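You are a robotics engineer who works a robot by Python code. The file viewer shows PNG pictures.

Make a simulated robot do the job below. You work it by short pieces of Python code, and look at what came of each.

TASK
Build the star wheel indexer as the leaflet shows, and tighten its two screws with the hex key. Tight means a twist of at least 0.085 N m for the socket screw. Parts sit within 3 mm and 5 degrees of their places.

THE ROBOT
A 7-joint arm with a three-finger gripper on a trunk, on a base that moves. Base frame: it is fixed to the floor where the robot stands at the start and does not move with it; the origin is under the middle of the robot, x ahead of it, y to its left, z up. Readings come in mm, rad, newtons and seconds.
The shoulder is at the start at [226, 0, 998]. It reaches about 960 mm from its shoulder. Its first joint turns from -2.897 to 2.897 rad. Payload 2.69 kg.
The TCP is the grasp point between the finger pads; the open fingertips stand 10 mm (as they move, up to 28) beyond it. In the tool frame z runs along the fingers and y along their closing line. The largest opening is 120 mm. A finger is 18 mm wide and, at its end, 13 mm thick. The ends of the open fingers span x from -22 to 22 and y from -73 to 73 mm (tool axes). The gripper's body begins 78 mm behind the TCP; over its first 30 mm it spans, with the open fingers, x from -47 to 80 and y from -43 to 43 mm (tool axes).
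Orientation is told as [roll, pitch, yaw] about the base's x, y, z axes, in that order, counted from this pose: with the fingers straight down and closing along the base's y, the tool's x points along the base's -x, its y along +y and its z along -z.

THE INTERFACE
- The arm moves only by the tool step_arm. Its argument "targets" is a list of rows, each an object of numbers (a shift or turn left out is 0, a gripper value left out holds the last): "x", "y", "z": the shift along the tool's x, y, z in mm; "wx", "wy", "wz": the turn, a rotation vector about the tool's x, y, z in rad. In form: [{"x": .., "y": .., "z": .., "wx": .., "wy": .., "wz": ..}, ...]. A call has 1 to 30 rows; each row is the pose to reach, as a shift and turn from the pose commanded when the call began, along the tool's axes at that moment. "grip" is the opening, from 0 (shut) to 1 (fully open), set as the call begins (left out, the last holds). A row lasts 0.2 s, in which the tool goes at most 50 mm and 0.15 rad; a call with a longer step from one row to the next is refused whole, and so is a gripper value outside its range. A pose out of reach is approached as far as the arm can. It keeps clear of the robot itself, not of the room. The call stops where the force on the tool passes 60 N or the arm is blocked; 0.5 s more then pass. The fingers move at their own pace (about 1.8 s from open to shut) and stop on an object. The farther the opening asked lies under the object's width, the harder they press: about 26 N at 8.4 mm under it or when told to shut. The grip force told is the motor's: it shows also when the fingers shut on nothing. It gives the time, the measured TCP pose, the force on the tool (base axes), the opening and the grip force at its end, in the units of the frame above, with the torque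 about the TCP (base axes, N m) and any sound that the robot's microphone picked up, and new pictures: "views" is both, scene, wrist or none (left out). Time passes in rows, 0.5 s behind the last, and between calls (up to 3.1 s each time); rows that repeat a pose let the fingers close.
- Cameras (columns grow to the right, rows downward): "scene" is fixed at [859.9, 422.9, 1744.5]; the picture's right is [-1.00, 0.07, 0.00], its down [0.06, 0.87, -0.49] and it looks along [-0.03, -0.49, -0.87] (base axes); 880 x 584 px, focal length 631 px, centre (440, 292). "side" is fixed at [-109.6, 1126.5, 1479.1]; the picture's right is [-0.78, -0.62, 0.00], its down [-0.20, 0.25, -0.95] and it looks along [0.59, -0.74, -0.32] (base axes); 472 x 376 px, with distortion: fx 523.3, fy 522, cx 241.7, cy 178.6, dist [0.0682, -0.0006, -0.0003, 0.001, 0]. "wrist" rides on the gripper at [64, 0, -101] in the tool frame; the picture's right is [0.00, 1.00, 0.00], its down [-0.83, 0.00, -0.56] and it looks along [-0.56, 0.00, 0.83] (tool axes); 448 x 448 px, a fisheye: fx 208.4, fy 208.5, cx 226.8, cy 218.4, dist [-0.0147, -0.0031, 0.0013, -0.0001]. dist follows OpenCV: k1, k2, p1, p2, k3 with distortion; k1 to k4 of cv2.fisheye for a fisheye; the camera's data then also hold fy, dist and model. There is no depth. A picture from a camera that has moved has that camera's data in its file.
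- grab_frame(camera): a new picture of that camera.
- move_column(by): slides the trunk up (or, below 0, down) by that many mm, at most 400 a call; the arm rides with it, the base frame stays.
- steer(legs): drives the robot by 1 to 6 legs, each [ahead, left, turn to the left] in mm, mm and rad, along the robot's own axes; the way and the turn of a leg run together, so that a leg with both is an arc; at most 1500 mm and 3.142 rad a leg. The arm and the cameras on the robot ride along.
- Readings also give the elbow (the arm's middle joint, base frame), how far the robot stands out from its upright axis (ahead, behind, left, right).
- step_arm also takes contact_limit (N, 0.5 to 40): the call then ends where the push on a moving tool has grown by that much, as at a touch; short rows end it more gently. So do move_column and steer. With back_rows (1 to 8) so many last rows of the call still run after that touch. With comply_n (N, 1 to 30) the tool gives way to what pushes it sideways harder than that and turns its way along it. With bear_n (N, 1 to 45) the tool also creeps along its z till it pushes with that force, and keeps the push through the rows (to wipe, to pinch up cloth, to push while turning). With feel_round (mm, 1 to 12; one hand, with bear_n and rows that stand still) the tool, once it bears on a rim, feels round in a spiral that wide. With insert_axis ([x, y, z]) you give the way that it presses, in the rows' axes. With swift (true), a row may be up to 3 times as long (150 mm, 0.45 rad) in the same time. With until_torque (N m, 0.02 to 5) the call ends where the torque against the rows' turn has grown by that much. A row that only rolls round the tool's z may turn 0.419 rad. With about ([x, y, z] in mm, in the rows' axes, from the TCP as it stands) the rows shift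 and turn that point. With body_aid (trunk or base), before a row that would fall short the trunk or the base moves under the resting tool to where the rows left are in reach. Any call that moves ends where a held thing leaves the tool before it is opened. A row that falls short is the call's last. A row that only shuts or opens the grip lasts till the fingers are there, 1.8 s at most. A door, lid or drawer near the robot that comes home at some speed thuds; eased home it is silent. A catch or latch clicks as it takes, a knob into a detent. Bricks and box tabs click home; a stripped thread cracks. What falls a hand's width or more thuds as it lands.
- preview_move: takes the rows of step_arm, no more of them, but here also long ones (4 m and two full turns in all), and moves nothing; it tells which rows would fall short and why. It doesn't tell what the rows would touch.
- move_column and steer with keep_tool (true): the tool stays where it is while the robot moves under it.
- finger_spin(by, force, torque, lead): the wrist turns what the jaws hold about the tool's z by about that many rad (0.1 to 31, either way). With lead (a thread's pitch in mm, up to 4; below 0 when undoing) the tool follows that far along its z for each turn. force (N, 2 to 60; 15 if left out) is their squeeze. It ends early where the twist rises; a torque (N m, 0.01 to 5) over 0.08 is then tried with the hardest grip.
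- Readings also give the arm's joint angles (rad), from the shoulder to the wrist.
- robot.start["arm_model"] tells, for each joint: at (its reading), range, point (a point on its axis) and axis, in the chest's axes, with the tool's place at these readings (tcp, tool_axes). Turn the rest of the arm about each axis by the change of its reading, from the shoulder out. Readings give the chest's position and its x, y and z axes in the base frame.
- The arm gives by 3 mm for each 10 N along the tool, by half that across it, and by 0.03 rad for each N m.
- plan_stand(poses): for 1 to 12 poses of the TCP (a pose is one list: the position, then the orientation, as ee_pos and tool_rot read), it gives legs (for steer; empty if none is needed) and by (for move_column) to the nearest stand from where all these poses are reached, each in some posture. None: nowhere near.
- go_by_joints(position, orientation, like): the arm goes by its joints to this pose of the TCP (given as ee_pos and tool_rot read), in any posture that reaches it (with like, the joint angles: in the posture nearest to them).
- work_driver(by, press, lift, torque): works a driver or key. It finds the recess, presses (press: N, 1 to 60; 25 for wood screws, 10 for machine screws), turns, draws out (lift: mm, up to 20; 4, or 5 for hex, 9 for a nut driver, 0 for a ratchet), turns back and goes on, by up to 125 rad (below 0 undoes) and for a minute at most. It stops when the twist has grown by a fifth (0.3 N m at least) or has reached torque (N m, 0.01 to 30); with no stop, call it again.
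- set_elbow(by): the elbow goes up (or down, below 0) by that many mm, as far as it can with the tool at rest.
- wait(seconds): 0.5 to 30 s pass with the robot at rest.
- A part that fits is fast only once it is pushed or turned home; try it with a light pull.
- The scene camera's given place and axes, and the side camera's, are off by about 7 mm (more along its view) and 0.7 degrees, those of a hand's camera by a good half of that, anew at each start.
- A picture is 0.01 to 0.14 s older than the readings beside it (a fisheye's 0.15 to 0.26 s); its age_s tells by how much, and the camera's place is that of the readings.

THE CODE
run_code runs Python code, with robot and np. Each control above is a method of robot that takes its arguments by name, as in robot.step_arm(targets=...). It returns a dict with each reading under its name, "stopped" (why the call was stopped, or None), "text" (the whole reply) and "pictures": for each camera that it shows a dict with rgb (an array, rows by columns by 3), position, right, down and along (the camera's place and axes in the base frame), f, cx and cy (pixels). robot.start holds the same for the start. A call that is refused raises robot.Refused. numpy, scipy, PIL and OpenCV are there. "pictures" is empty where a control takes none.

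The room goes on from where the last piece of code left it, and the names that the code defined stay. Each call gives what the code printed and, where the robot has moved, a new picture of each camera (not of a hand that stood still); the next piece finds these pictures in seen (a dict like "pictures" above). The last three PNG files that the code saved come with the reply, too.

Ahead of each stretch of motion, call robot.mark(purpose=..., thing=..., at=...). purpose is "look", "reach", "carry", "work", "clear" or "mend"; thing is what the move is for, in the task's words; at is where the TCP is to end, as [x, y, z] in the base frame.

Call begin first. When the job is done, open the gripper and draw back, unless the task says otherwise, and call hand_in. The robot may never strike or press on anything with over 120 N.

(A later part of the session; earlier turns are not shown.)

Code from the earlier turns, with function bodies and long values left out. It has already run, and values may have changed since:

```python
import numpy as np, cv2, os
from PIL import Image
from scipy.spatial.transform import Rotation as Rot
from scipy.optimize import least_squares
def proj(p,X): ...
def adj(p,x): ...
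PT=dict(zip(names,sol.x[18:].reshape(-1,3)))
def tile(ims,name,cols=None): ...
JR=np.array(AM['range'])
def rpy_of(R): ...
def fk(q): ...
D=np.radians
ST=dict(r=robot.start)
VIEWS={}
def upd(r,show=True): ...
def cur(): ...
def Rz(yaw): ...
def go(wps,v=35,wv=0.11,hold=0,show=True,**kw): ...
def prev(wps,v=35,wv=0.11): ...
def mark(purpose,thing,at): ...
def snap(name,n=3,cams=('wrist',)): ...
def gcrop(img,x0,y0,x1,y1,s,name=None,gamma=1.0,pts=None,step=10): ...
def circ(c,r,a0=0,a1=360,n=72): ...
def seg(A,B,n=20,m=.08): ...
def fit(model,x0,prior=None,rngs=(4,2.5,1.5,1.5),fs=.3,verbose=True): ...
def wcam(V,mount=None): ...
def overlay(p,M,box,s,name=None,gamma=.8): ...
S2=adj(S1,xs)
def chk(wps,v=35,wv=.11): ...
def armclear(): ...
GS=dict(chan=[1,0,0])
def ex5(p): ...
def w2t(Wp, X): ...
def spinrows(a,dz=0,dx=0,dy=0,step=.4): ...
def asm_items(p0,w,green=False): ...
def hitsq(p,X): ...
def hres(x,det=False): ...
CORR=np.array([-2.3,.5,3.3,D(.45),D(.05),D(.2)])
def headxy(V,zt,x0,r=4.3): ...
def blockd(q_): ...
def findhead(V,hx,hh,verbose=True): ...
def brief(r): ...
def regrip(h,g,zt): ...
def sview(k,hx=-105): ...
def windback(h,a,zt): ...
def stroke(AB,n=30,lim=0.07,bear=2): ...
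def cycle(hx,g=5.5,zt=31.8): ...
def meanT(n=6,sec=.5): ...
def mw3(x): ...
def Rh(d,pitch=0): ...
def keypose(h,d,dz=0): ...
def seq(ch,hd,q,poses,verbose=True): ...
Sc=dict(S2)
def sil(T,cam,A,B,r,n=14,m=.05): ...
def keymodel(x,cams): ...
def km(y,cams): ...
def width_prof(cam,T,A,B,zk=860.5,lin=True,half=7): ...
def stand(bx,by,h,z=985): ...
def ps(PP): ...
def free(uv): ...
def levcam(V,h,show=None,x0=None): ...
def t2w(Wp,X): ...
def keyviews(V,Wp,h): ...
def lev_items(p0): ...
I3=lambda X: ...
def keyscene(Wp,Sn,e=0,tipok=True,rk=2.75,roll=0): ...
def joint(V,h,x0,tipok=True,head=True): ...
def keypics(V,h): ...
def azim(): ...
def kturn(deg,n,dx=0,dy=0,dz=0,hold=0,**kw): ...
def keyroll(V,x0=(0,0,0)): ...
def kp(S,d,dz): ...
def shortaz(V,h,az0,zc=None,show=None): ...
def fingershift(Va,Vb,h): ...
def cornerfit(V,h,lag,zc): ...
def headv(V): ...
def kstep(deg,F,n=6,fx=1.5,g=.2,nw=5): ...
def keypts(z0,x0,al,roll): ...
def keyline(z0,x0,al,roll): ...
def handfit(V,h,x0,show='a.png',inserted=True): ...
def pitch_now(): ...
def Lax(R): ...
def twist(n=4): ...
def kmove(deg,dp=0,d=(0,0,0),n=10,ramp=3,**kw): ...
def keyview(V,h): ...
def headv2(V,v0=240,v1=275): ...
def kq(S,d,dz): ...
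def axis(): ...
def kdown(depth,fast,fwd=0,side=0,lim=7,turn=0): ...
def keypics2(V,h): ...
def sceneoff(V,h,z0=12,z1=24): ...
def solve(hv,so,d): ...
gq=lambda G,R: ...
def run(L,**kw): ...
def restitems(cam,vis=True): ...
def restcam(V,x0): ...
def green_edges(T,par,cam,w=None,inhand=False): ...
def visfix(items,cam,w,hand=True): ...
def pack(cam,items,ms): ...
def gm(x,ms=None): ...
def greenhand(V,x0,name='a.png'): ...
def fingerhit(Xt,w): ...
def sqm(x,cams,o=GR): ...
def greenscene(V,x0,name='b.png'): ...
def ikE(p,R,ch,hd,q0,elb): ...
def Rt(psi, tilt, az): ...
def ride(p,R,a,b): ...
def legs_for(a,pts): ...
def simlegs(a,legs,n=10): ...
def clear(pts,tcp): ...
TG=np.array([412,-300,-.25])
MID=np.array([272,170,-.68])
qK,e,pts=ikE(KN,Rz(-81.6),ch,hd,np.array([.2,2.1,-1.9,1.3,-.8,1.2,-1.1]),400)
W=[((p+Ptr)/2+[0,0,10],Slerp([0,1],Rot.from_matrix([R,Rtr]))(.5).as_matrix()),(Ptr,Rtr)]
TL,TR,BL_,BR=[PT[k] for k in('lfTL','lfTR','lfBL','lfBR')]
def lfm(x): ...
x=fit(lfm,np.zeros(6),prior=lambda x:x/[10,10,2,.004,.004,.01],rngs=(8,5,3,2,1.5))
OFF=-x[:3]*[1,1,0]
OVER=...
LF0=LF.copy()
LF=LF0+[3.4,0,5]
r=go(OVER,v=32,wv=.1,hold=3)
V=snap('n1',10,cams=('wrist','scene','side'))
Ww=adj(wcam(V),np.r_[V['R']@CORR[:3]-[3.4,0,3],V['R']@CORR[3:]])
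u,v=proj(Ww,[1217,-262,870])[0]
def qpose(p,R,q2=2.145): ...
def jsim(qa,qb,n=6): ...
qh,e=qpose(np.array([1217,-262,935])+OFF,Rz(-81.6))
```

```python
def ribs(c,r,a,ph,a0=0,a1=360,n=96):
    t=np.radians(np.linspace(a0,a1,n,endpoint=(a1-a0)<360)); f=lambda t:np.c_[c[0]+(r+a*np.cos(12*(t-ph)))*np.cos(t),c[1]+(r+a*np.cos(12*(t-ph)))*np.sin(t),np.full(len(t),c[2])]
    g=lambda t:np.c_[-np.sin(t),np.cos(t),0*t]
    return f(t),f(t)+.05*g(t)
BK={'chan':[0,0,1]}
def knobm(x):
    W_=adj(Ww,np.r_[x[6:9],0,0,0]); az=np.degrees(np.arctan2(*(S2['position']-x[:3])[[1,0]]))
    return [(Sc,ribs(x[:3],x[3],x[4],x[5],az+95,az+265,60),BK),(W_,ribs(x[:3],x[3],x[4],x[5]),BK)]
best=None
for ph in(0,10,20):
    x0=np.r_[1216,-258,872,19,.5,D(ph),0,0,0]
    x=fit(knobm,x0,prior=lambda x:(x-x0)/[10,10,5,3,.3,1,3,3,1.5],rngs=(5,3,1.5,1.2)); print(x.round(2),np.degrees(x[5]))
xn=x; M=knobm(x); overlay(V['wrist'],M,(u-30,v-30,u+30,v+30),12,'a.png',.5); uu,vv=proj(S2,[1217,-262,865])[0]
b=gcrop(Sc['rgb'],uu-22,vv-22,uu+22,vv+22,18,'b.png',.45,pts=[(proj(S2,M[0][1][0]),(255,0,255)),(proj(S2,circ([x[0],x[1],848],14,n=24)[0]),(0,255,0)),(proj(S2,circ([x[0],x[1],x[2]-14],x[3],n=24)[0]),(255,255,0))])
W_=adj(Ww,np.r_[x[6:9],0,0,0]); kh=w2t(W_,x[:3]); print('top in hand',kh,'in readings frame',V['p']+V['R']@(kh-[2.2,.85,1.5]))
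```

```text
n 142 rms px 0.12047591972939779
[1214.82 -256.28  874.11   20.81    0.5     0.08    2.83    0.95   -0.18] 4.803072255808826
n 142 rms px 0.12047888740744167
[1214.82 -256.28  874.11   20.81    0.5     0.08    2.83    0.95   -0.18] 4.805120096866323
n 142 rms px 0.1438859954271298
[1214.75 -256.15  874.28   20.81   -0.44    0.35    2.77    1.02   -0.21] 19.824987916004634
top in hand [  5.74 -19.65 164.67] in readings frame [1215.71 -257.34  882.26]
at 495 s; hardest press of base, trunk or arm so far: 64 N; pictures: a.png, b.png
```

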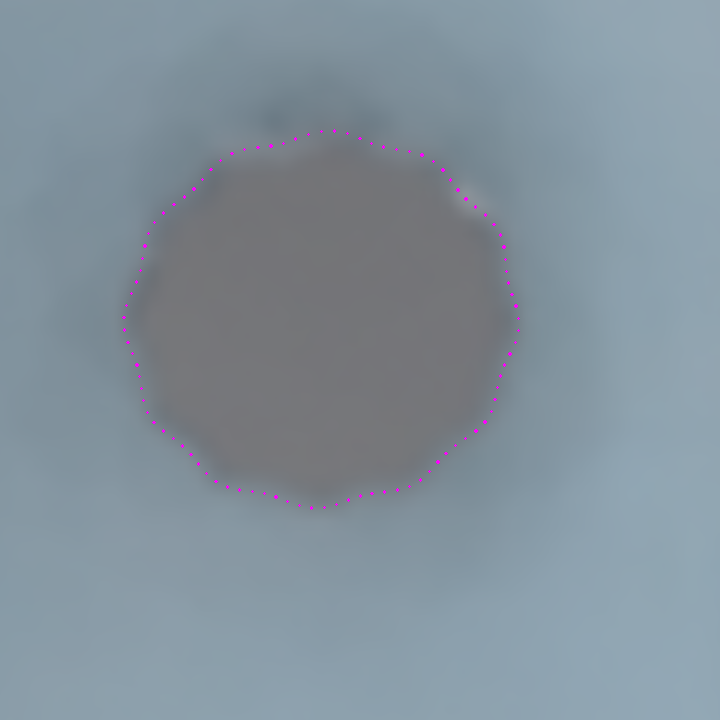

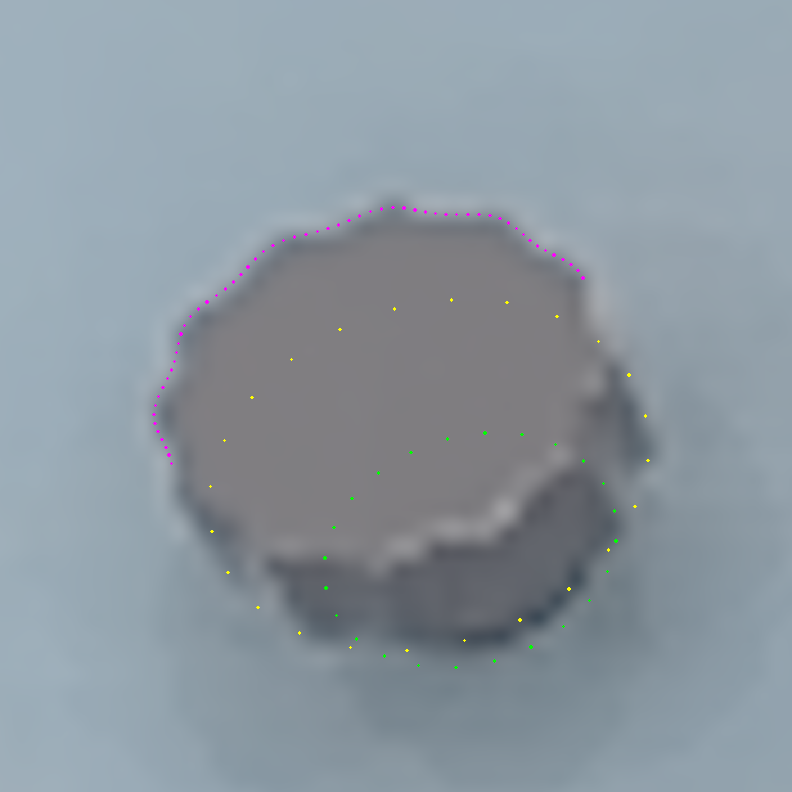

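```python
import inspect
V=snap('k_now',3,('wrist','scene','side'))
Image.fromarray(np.asarray(V['scene']['rgb']).astype(np.uint8)).save('sc.png')
gcrop(V['wrist']['rgb'],0,0,448,448,2,'wr.png',.8)
gcrop(V['side']['rgb'],0,0,472,376,2,'sd.png',.8)
print(cur())
```

```text
(array([1214.5, -261.6, 1046.7]), array([[-0.15,  0.98,  0.13],
       [ 0.99,  0.14,  0.02],
       [ 0.  ,  0.14, -0.99]]))
at 495 s; hardest press of base, trunk or arm so far: 64 N; pictures: sc.png, wr.png, sd.png
```

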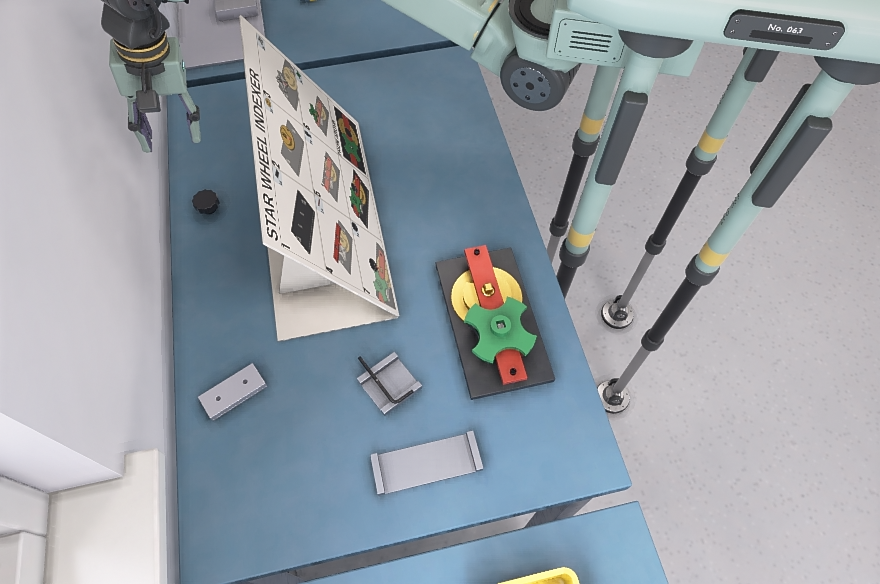

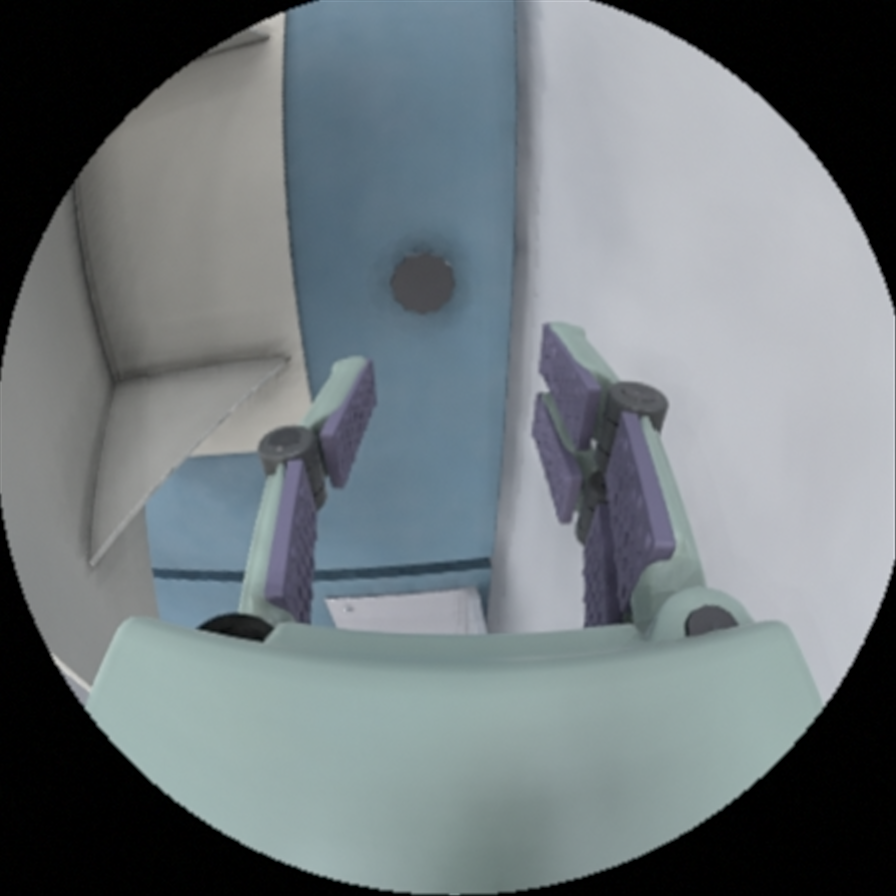

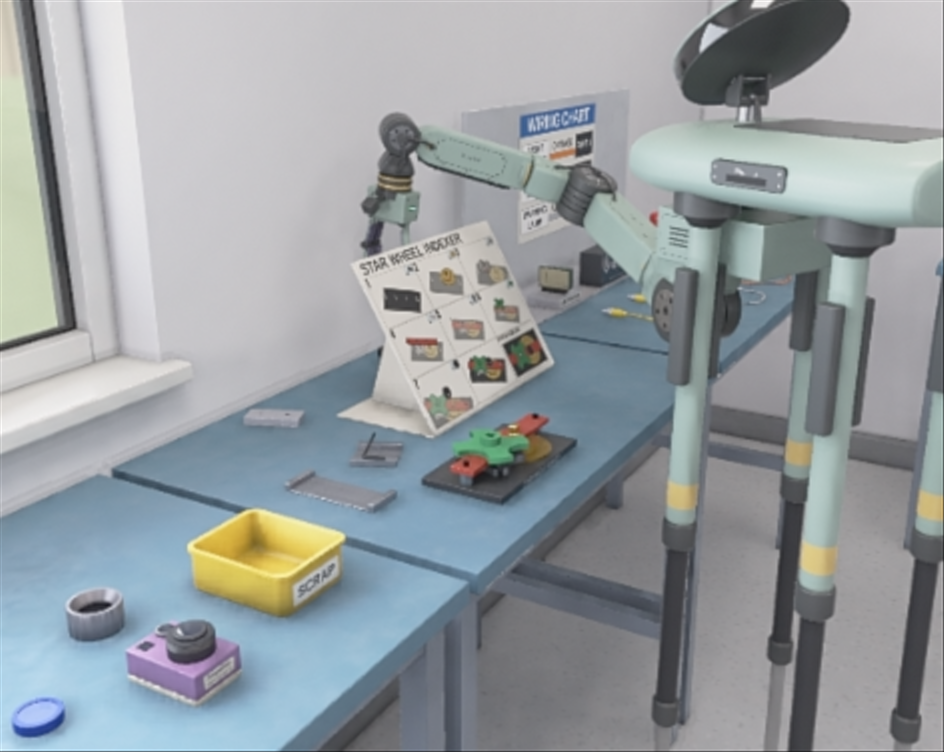

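```python
qn=np.array(ST['r']['joint angles']); print(JR)
for psi in(-70.2,-85.2,-100.2):
    for z in(935,896):
        p=np.array([1215.7,-257.3,z])-Rz(psi)@np.array([0,0,0]); q,e=qpose(p,Rz(psi)); print(psi,z,q,round(e,2)); 
    jsim(qn,q,5)
gcrop(V['wrist']['rgb'],185,115,240,170,12,'wr.png',.6)
```

```text
[[-2.86  2.86]
 [-1.15  2.16]
 [-2.57  2.57]
 [ 0.03  2.57]
 [-2.86  2.86]
 [-2.01  2.01]
 [-3.    3.  ]]
-70.2 935 [ 0.18  2.15 -1.95  1.36 -0.92  1.38 -1.18] 0.0
-70.2 896 [ 0.16  2.15 -2.06  1.39 -0.89  1.28 -1.19] 0.0
[1216. -263. 1048.] [ 0.14  0.02 -0.99] [ 944. -513. 1164.] [190. 114. 121. 190.] 105.1
[1214. -243. 1005.] [ 0.09  0.01 -1.  ] [ 944. -500. 1177.] [190. 102. 122. 190.] 101.3
[1212. -236.  964.] [ 0.05  0.   -1.  ] [ 942. -489. 1189.] [193.  88. 124. 193.] 97.5
[1212. -241.  927.] [ 0.01 -0.   -1.  ] [ 939. -479. 1202.] [198.  73. 128. 198.] 93.5
[1216. -257.  896.] [-0. -0. -1.] [ 935. -469. 1215.] [205.  61. 132. 205.] 89.3
-85.2 935 [ 0.18  2.15 -1.95  1.36 -0.92  1.38 -0.92] 0.0
-85.2 896 [ 0.16  2.15 -2.06  1.39 -0.89  1.28 -0.93] 0.0
[1216. -263. 1048.] [ 0.14  0.02 -0.99] [ 944. -513. 1164.] [190. 114. 121. 190.] 105.1
[1214. -243. 1005.] [ 0.09  0.01 -1.  ] [ 944. -500. 1177.] [190. 102. 122. 190.] 101.3
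[1212. -236.  964.] [ 0.05  0.   -1.  ] [ 942. -489. 1189.] [193.  88. 124. 193.] 97.5
[1212. -241.  927.] [ 0.01 -0.   -1.  ] [ 939. -479. 1202.] [198.  73. 128. 198.] 93.5
[1216. -257.  896.] [-0. -0. -1.] [ 935. -469. 1215.] [205.  61. 132. 205.] 89.3
-100.2 935 [ 0.18  2.15 -1.95  1.36 -0.92  1.38 -0.66] 0.0
-100.2 896 [ 0.16  2.15 -2.06  1.39 -0.89  1.28 -0.67] 0.0
[1216. -263. 1048.] [ 0.14  0.02 -0.99] [ 944. -513. 1164.] [190. 114. 121. 190.] 105.1
[1214. -243. 1005.] [ 0.09  0.01 -1.  ] [ 944. -500. 1177.] [190. 102. 122. 190.] 101.3
[1212. -236.  964.] [ 0.05  0.   -1.  ] [ 942. -489. 1189.] [193.  88. 124. 193.] 97.5
[1212. -241.  927.] [ 0.01 -0.   -1.  ] [ 939. -479. 1202.] [198.  73. 128. 198.] 93.5
[1216. -257.  896.] [-0. -0. -1.] [ 935. -469. 1215.] [205.  61. 132. 205.] 89.3
at 495 s; hardest press of base, trunk or arm so far: 64 N; pictures: wr.png
```

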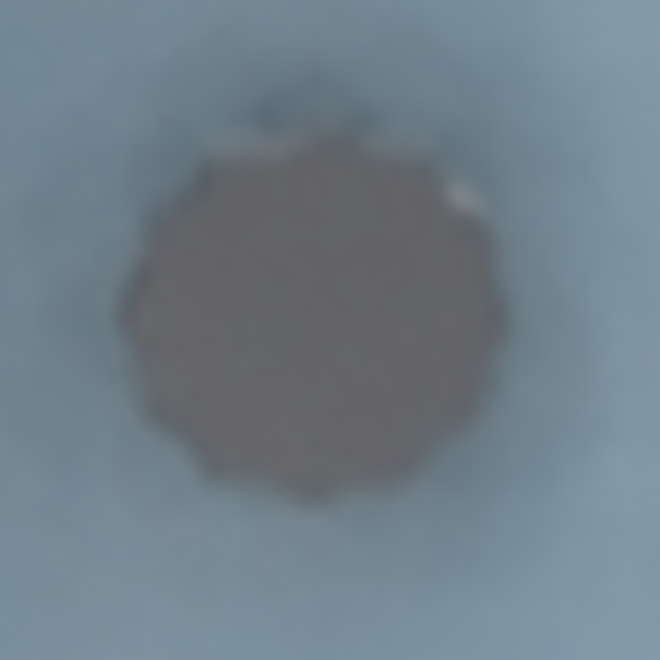

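```python
PSK=-70.2; ph=np.array([1215.7,-257.3,936.]); qh,e=qpose(ph,Rz(PSK))
mark('reach','black knob',[1215.7,-257.3,896])
r=upd(robot.go_by_joints(position=ph.tolist(),orientation=[float(x) for x in rpy_of(Rz(PSK))],like=qh.tolist()))
print(armclear())
V=snap('n2',3,('wrist','scene','side'))
gcrop(V['wrist']['rgb'],100,60,350,310,4,'wr.png',.7)
gcrop(V['side']['rgb'],150,30,350,230,4,'sd.png',.8)
gcrop(V['scene']['rgb'],100,0,400,300,3,'sc.png',.8)
```

```text
t 496.0 pos [1216.7, -257.5, 936.1] rot [  0.06  -0.06 -70.02] F [0.3, 0.5, 0.2] T [0.04, -0.03, 0.01] w 56.0 gf 0.1 stop None
   q [ 0.24  1.98 -1.72  1.36 -1.13  1.52 -1.1 ] elb [947.8, -498.0, 1173.3] chest [540.4, -344.9, 1033.0]
   > hardest press of base, trunk or arm so far: 64 N
   > stops so far: 2
[187.  64. 132. 187.]
at 496 s; hardest press of base, trunk or arm so far: 64 N; pictures: scene, wrist, side, wr.png, sd.png, sc.png
```

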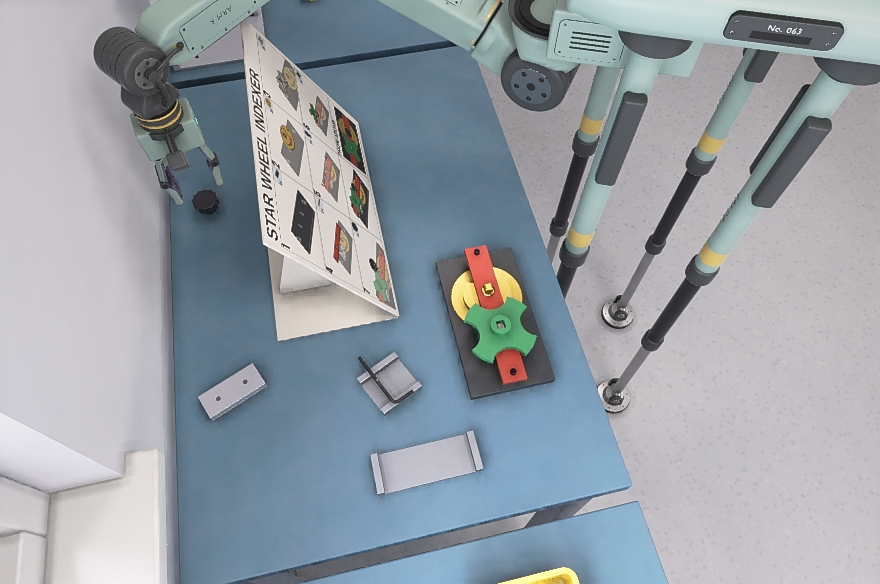

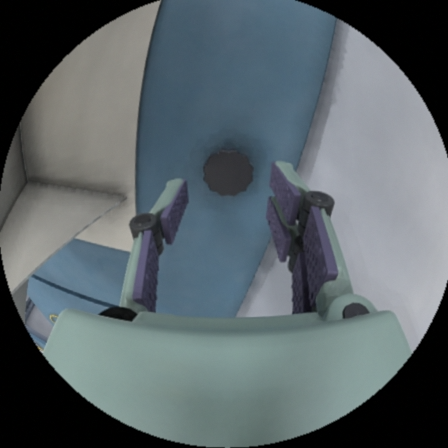

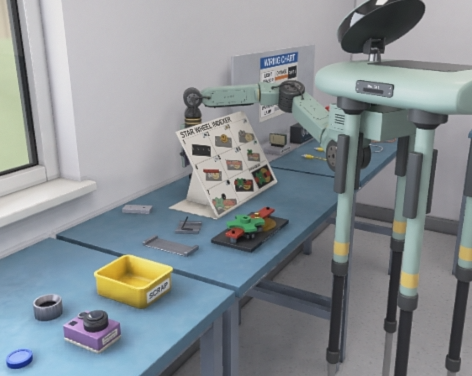

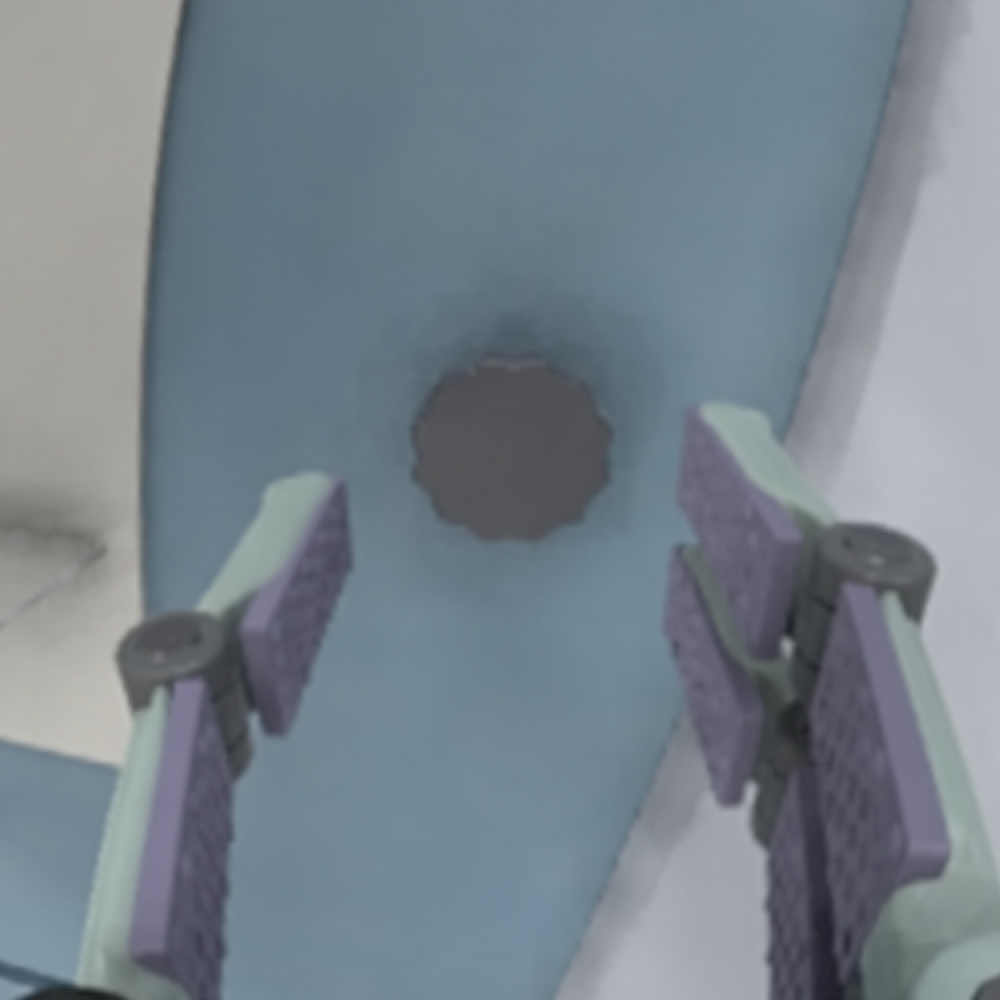

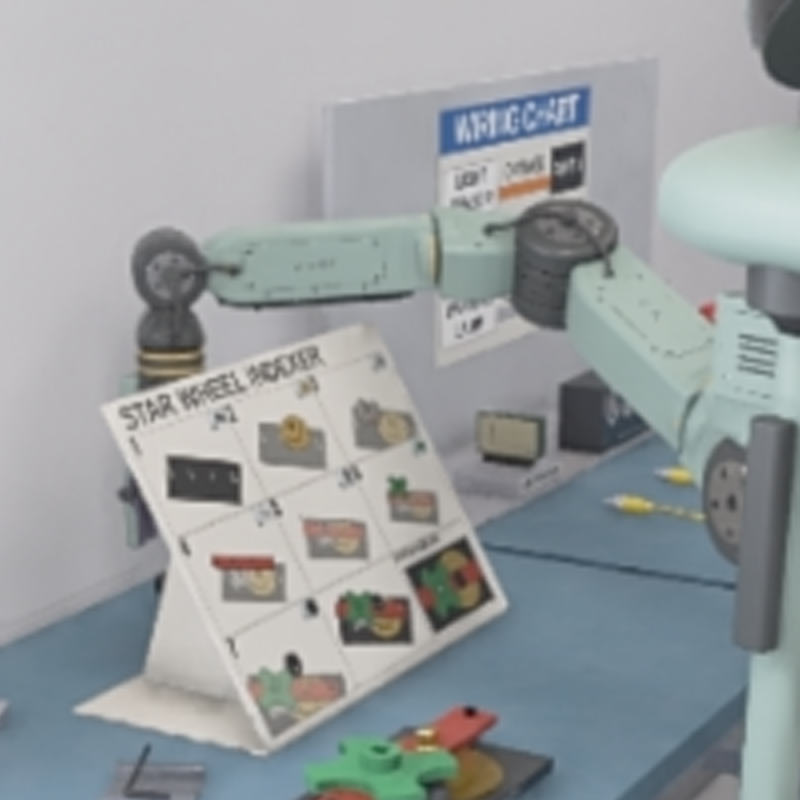

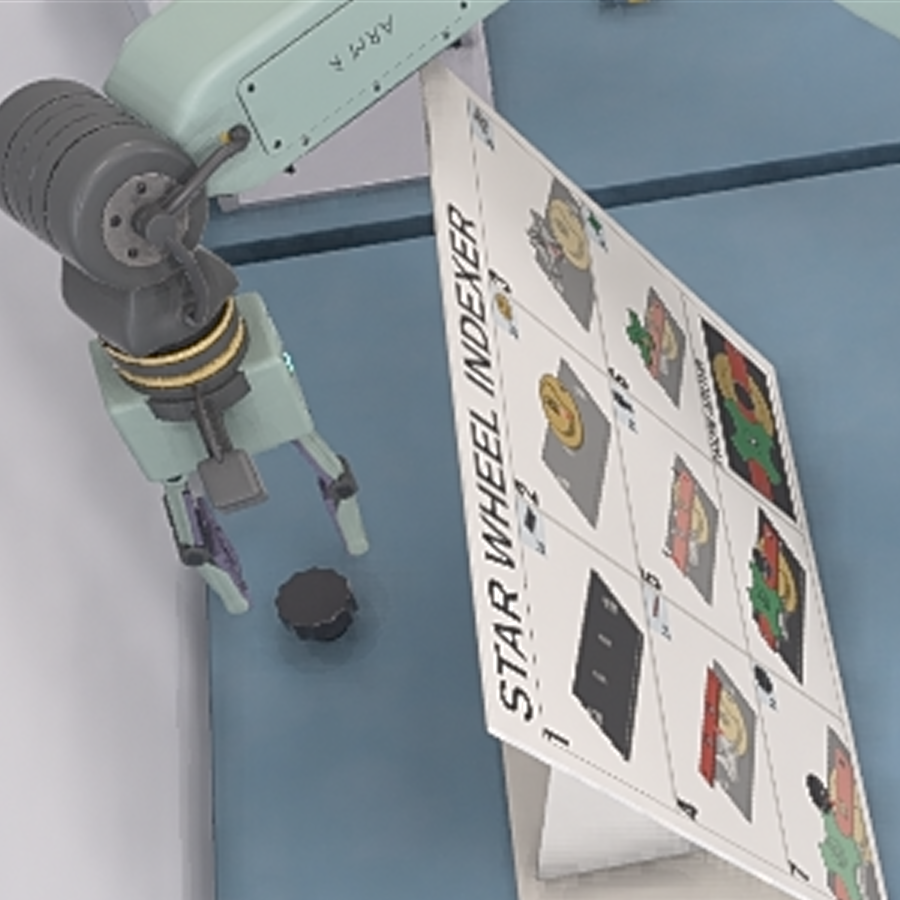

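```python
for q2 in(1.9,1.98,2.05,2.1,2.145):
    for z in(936,915,898):
        q,e=qpose([1215.7,-257.3,z],Rz(PSK),q2); r=ST['r']; A=np.array(r['chest axes']).T; a,b,pts=fk(q); pts=pts@A.T+r['chest position']; print(q2,z,pts[3].round(),clear(pts,[1215.7,-257.3,z]))
def wc(V):
    R=V['R']; return adj(wcam(V),np.r_[R@CORR[:3],R@CORR[3:]])
print(BK)
Wa=wc(VIEWS['k_now']); Wb=wc(VIEWS['n2'])
for rr in(20,20.5,21):
  for Wx in(Wa,Wb):
    m=lambda x:[(Wx,ribs(x[:3],rr,x[3],x[4],n=120),dict(minmag=3))]
    x=fit(m,[1215,-257,874,.7,D(4.8)],rngs=(3,2,1.2),verbose=False); print(rr,x[:4],np.degrees(x[4]),'hand',w2t(Wx,x[:3]))
overlay(Wb,m(x),(195,140,260,205),14,'wr.png',.6)
```

```text
1.9 936 [ 953. -505. 1148.] [172.  51. 132. 172.]
1.9 915 [ 953. -506. 1146.] [172.  40. 132. 172.]
1.9 898 [ 953. -506. 1145.] [171.  30. 132. 171.]
1.98 936 [ 946. -498. 1172.] [185.  64. 132. 185.]
1.98 915 [ 947. -498. 1170.] [184.  52. 132. 184.]
1.98 898 [ 947. -497. 1169.] [182.  42. 132. 182.]
2.05 936 [ 939. -490. 1192.] [196.  74. 132. 196.]
2.05 915 [ 941. -489. 1190.] [194.  61. 132. 194.]
2.05 898 [ 942. -487. 1189.] [192.  51. 132. 192.]
2.1 936 [ 935. -482. 1205.] [204.  80. 132. 204.]
2.1 915 [ 936. -481. 1204.] [202.  67. 132. 202.]
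2.1 898 [ 938. -478. 1203.] [199.  57. 132. 199.]
2.145 936 [ 930. -475. 1218.] [211.  85. 132. 211.]
2.145 915 [ 932. -472. 1216.] [208.  72. 132. 208.]
2.145 898 [ 934. -469. 1215.] [206.  62. 132. 206.]
{'chan': [0, 0, 1]}
20 [1214.53 -255.46  886.75    0.53] 4.245436018672847 hand [  7.6  -19.06 155.42]
20 [1215.86 -255.19  879.07    0.63] 4.325743903544815 hand [ 4.68  0.87 53.67]
20.5 [1215.08 -256.81  880.32    0.54] 4.245924851323303 hand [  6.15 -19.53 161.83]
20.5 [1216.37 -256.61  875.2     0.65] 4.322580933338439 hand [ 3.17  0.9  57.54]
21 [1215.64 -258.16  873.89    0.55] 4.246304315698408 hand [  4.71 -19.99 168.25]
21 [1216.89 -258.04  871.33    0.66] 4.322658107718327 hand [ 1.65  0.93 61.41]
at 496 s; hardest press of base, trunk or arm so far: 64 N; pictures: wr.png
```

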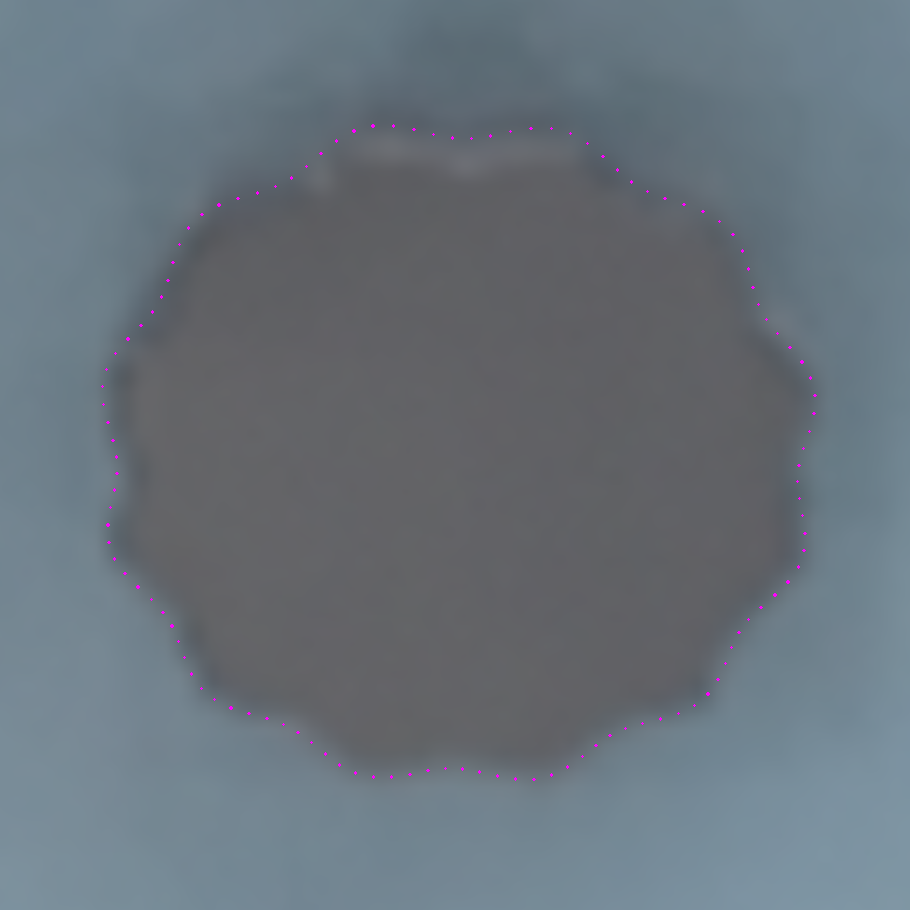

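```python
Sx=dict(S2); Sx['rgb']=VIEWS['n2']['scene']['rgb']
for zt in(868,871,874,877):
    pass
m=lambda x:[(Wb,ribs(x[:3],x[5],x[3],x[4],150,430,n=90),dict(minmag=3)),(Wa,ribs(x[:3],x[5],x[3],x[4],150,430,n=90),dict(minmag=3)),(Sx,ribs(x[:3],x[5],x[3],x[4],200,400,n=60),dict(minmag=3))]
x=fit(m,[1216,-257,874,.6,D(4.3),20.8],rngs=(2,1.5,1.2)); print(x,fit.sd,'hand',w2t(Wb,x[:3]))
pts=[(proj(Sx,ribs(x[:3],x[5],x[3],x[4])[0]),(255,0,255)),(proj(Sx,circ([x[0],x[1],848],13)[0]),(0,255,0)),(proj(Sx,ribs(x[:3]-[0,0,14],x[5],x[3],x[4],40,200)[0]),(255,255,0))]
tile([gcrop(Sx['rgb'],185,180,227,222,14,None,.45,pts),gcrop(Sx['rgb'],185,180,227,222,14,None,.45)],'sc.png')
KN=x.copy()
```

```text
n 238 rms px 0.2479294122024944
[1216.44 -258.6   870.13    0.48    0.08   21.35] [0.06 0.11 0.27 0.05 0.01 0.05] hand [ 1.28  0.32 62.62]
at 496 s; hardest press of base, trunk or arm so far: 64 N; pictures: sc.png
```

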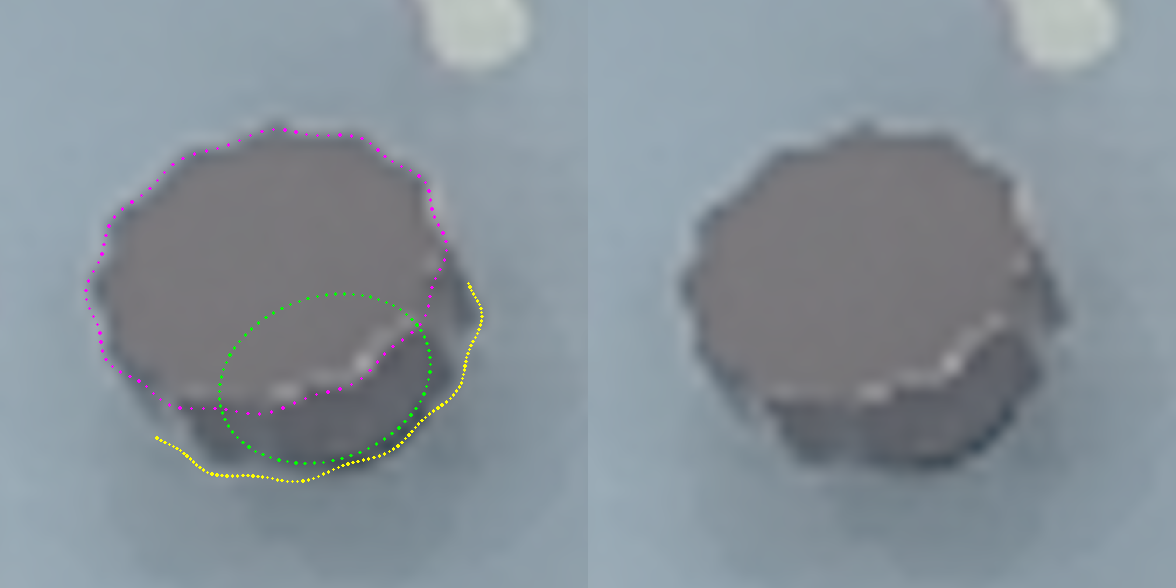

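```python
r=upd(robot.set_elbow(by=45)); print(armclear())
```

```text
t 496.8 pos [1215.5, -258.0, 936.5] rot [  0.06  -0.06 -70.13] F [0.1, 0.0, -0.7] T [-0.01, -0.01, 0.01] w 56.0 gf 0.0 stop None
   q [ 0.19  2.14 -1.94  1.36 -0.93  1.39 -1.18] elb [931.2, -479.3, 1216.6] chest [541.0, -344.0, 1033.1]
   > hardest press of base, trunk or arm so far: 64 N
   > stops so far: 2
[210.  83. 132. 210.]
at 497 s; hardest press of base, trunk or arm so far: 64 N; pictures: scene, wrist, side
```

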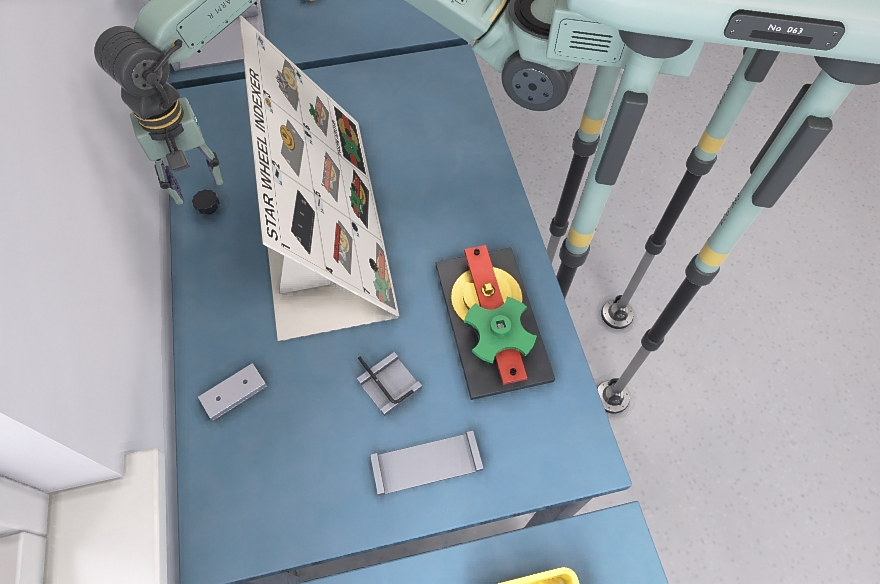

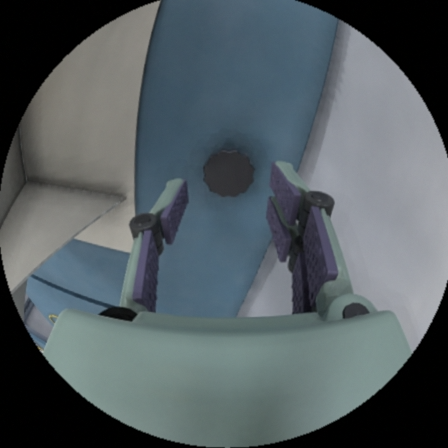

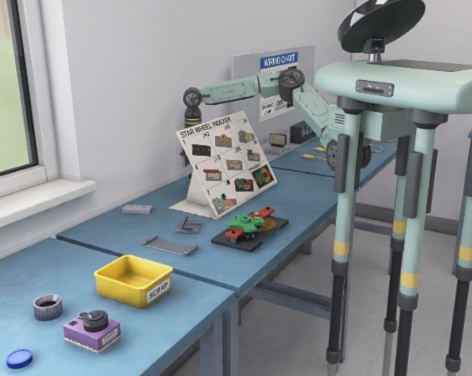

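```python
r=upd(robot.step_arm(targets=[dict(z=7.),dict(z=15.),dict(z=21.)])); c=armclear(); print(c)
if c[1]>=64 and not r['stopped']:
    r=upd(robot.step_arm(targets=[dict(z=8.),dict(z=15.),dict(z=20.)])); print(armclear())
V=snap('n3',3,('wrist','scene','side'))
gcrop(V['wrist']['rgb'],130,110,330,310,5,'wr.png',.7)
gcrop(V['side']['rgb'],150,30,350,230,4,'sd.png',.8)
gcrop(V['scene']['rgb'],150,130,270,250,7,'sc.png',.7)
```

```text
t 497.9 pos [1216.5, -257.8, 914.8] rot [  0.06   0.06 -70.13] F [-0.1, 0.2, -0.9] T [-0.01, -0.01, 0.04] w 56.0 gf 0.0 stop None
   q [ 0.21  2.06 -1.87  1.38 -1.03  1.4  -1.14] elb [938.7, -488.4, 1192.9] chest [541.1, -344.1, 1032.7]
   > joints allow a turn about the tool's z of: [4.189, -1.92]
   > hardest press of base, trunk or arm so far: 64 N
   > stops so far: 2
[195.  62. 133. 195.]
at 498 s; hardest press of base, trunk or arm so far: 64 N; pictures: scene, wrist, side, wr.png, sd.png, sc.png
```

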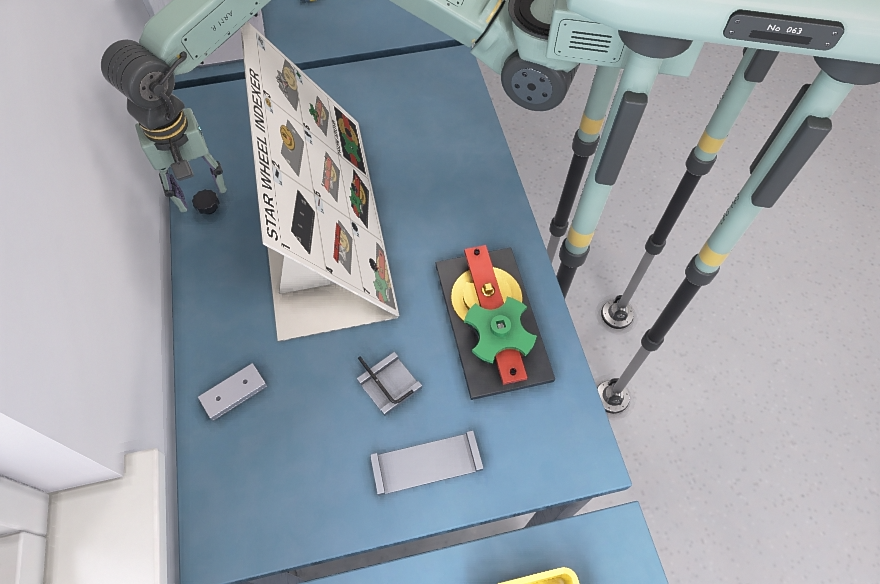

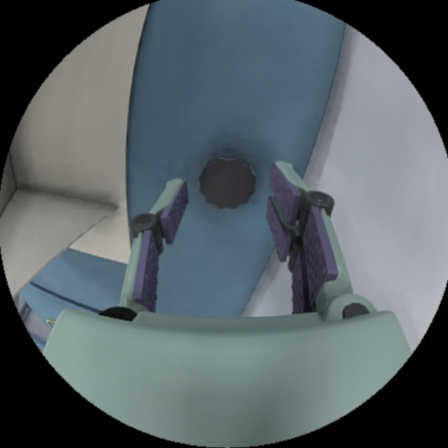

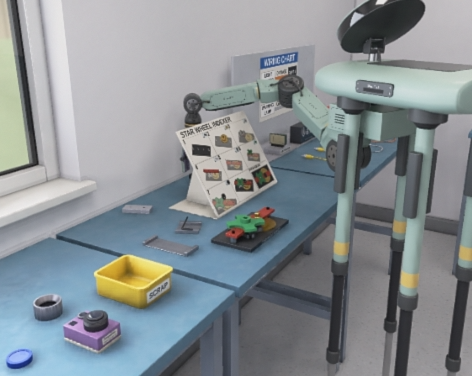

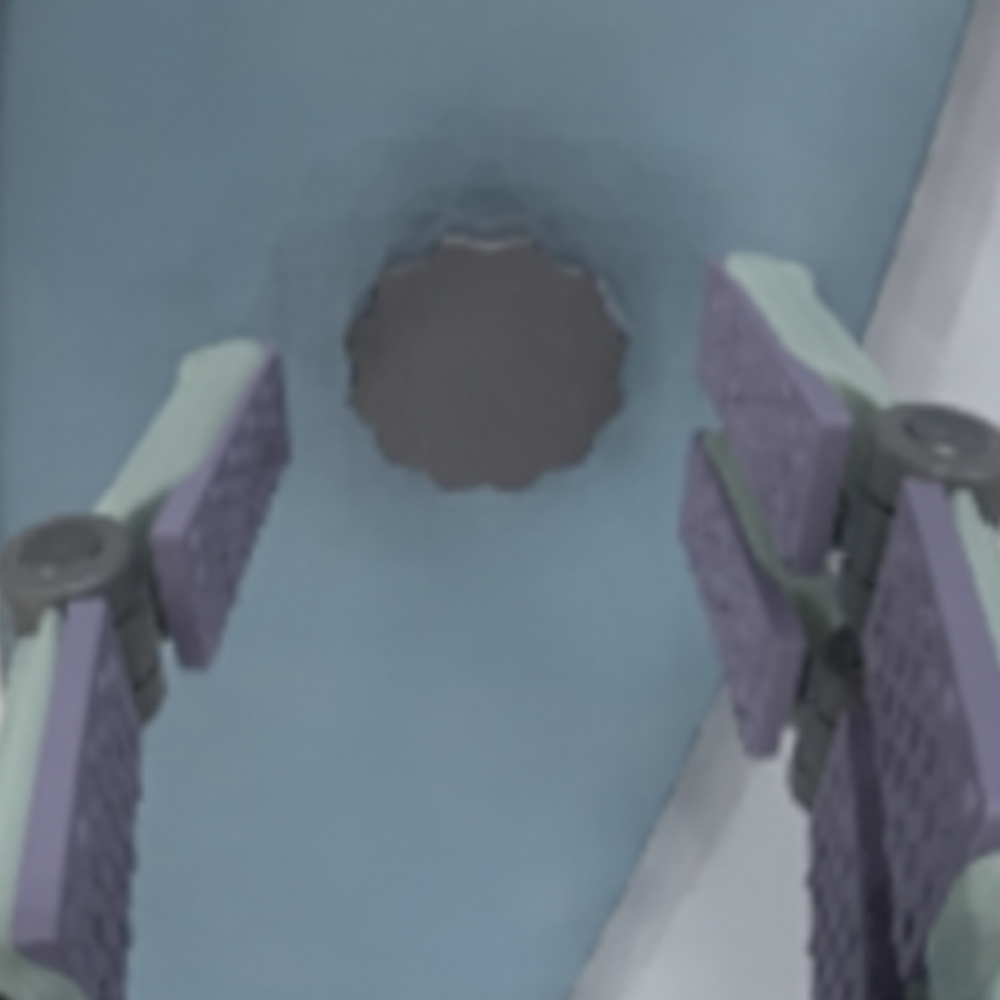

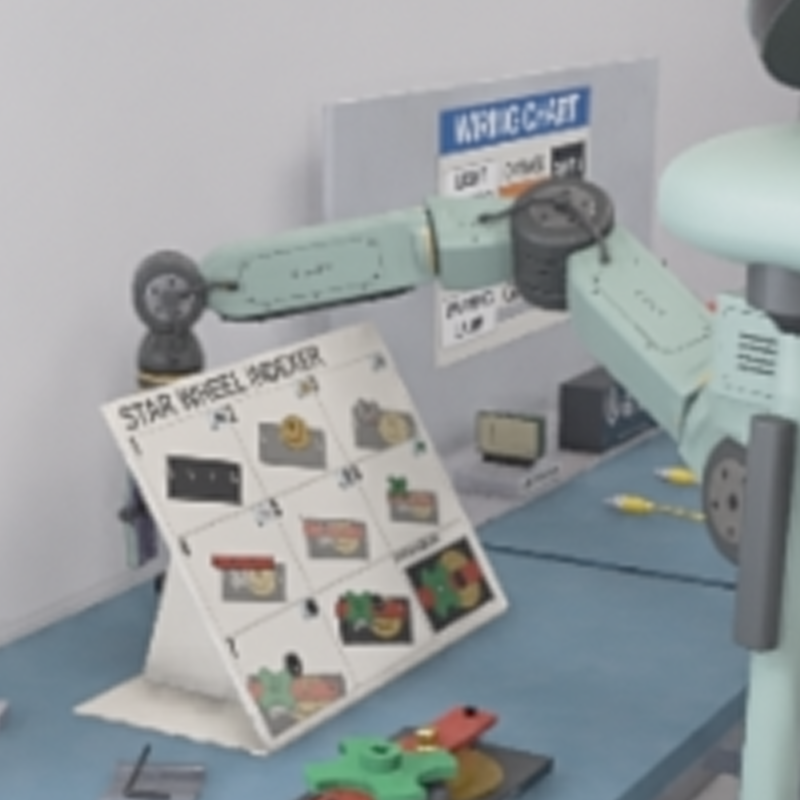

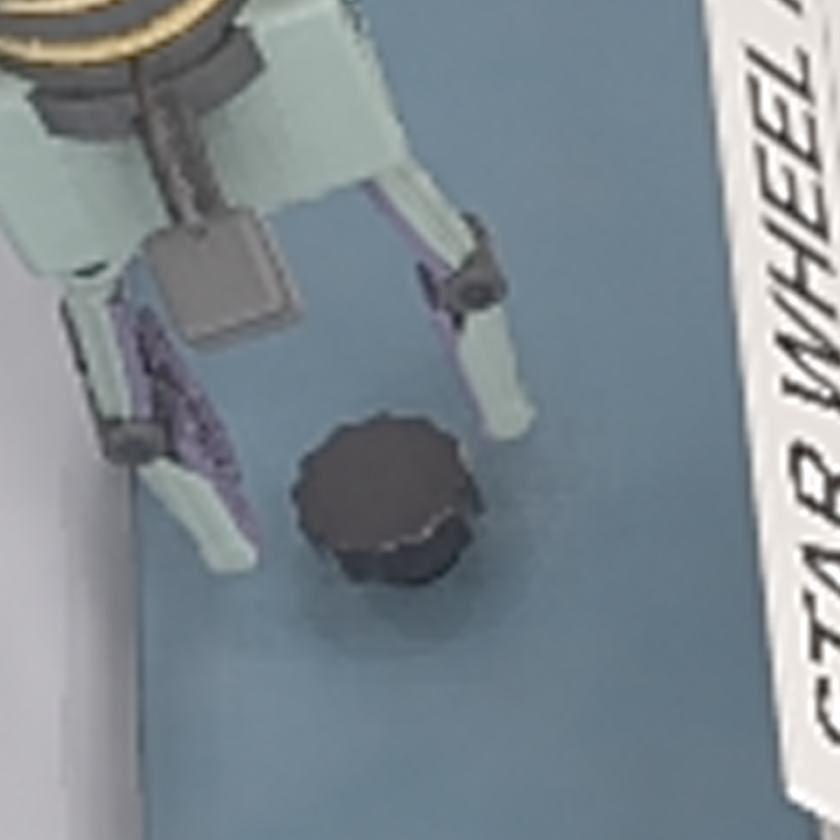

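```python
Wc=wc(VIEWS['n3'])
for rr in(20.5,21,21.35):
    m=lambda x:[(Wc,ribs(x[:3],rr,x[3],x[4],150,430,n=120),dict(minmag=3))]
    x=fit(m,[1216.4,-258,872,.7,D(4.4)],rngs=(3,2,1.2),verbose=False); print(rr,x[:4],np.degrees(x[4]),'hand',w2t(Wc,x[:3]))
overlay(Wc,m(x),(190,145,265,220),12,'wr.png',.6)
```

```text
20.5 [1215.83 -257.42  874.44    0.7 ] 4.623432079517803 hand [ 2.73  0.26 37.  ]
21 [1216.33 -258.85  871.07    0.72] 4.623213415105452 hand [ 1.2   0.28 40.37]
21.35 [1216.69 -259.86  868.71    0.73] 4.623028758234635 hand [ 0.13  0.29 42.73]
at 498 s; hardest press of base, trunk or arm so far: 64 N; pictures: wr.png
```

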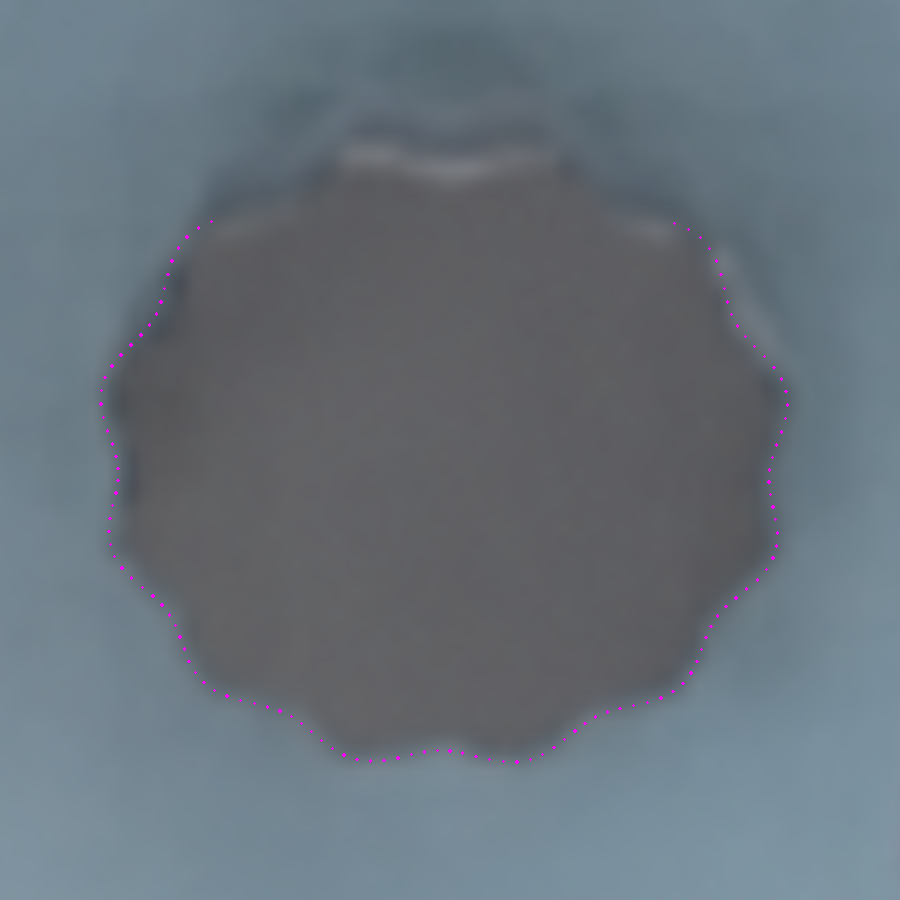

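```python
r=upd(robot.set_elbow(by=25)); print(armclear())
r=upd(robot.step_arm(targets=[dict(x=-.3,y=-.3,z=12.),dict(x=-.5,y=-.5,z=20.)])); c=armclear(); print(c)
if c[1]>=52 and not r['stopped'] and abs(r['force'][2])<4:
    r=upd(robot.step_arm(targets=[dict(z=.3)],grip=0.)); print(armclear())
V=snap('n4',3,('wrist','scene','side'))
gcrop(V['wrist']['rgb'],130,110,330,310,5,'wr.png',.7)
gcrop(V['side']['rgb'],150,30,350,230,4,'sd.png',.8)
gcrop(V['scene']['rgb'],150,130,270,250,7,'sc.png',.7)
```

```text
t 498.6 pos [1216.7, -258.1, 913.8] rot [  0.06  -0.06 -70.13] F [-0.2, -0.1, -1.5] T [-0.04, 0.02, -0.04] w 56.0 gf 0.0 stop None
   q [ 0.17  2.15 -2.02  1.38 -0.89  1.31 -1.2 ] elb [932.2, -470.8, 1220.6] chest [541.1, -344.1, 1033.5]
   > hardest press of base, trunk or arm so far: 64 N
   > stops so far: 2
[210.  73. 133. 210.]
t 499.4 pos [1216.2, -258.7, 894.5] rot [  0.06   0.06 -70.13] F [0.1, -0.3, 0.6] T [0.01, 0.0, 0.02] w 56.0 gf 0.0 stop None
   q [ 0.19  2.1  -1.99  1.4  -0.95  1.31 -1.17] elb [937.2, -478.8, 1202.5] chest [541.3, -344.1, 1032.9]
   > joints allow a turn about the tool's z of: [4.189, -1.92]
   > hardest press of base, trunk or arm so far: 64 N
   > stops so far: 2
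[199.  55. 132. 199.]
t 500.8 pos [1216.5, -258.8, 894.5] rot [  0.17   0.06 -70.19] F [0.2, 0.5, 0.5] T [-0.01, 0.02, -0.03] w 42.9 gf 25.4 stop None
   q [ 0.19  2.09 -1.97  1.4  -0.98  1.32 -1.16] elb [939.8, -480.1, 1200.8] chest [541.1, -344.1, 1033.1]
   > joints allow a turn about the tool's z of: [4.189, -1.92]
   > hardest press of base, trunk or arm so far: 64 N
   > stops so far: 2
[196.  54. 132. 196.]
at 501 s; hardest press of base, trunk or arm so far: 64 N; pictures: scene, wrist, side, wr.png, sd.png, sc.png
```

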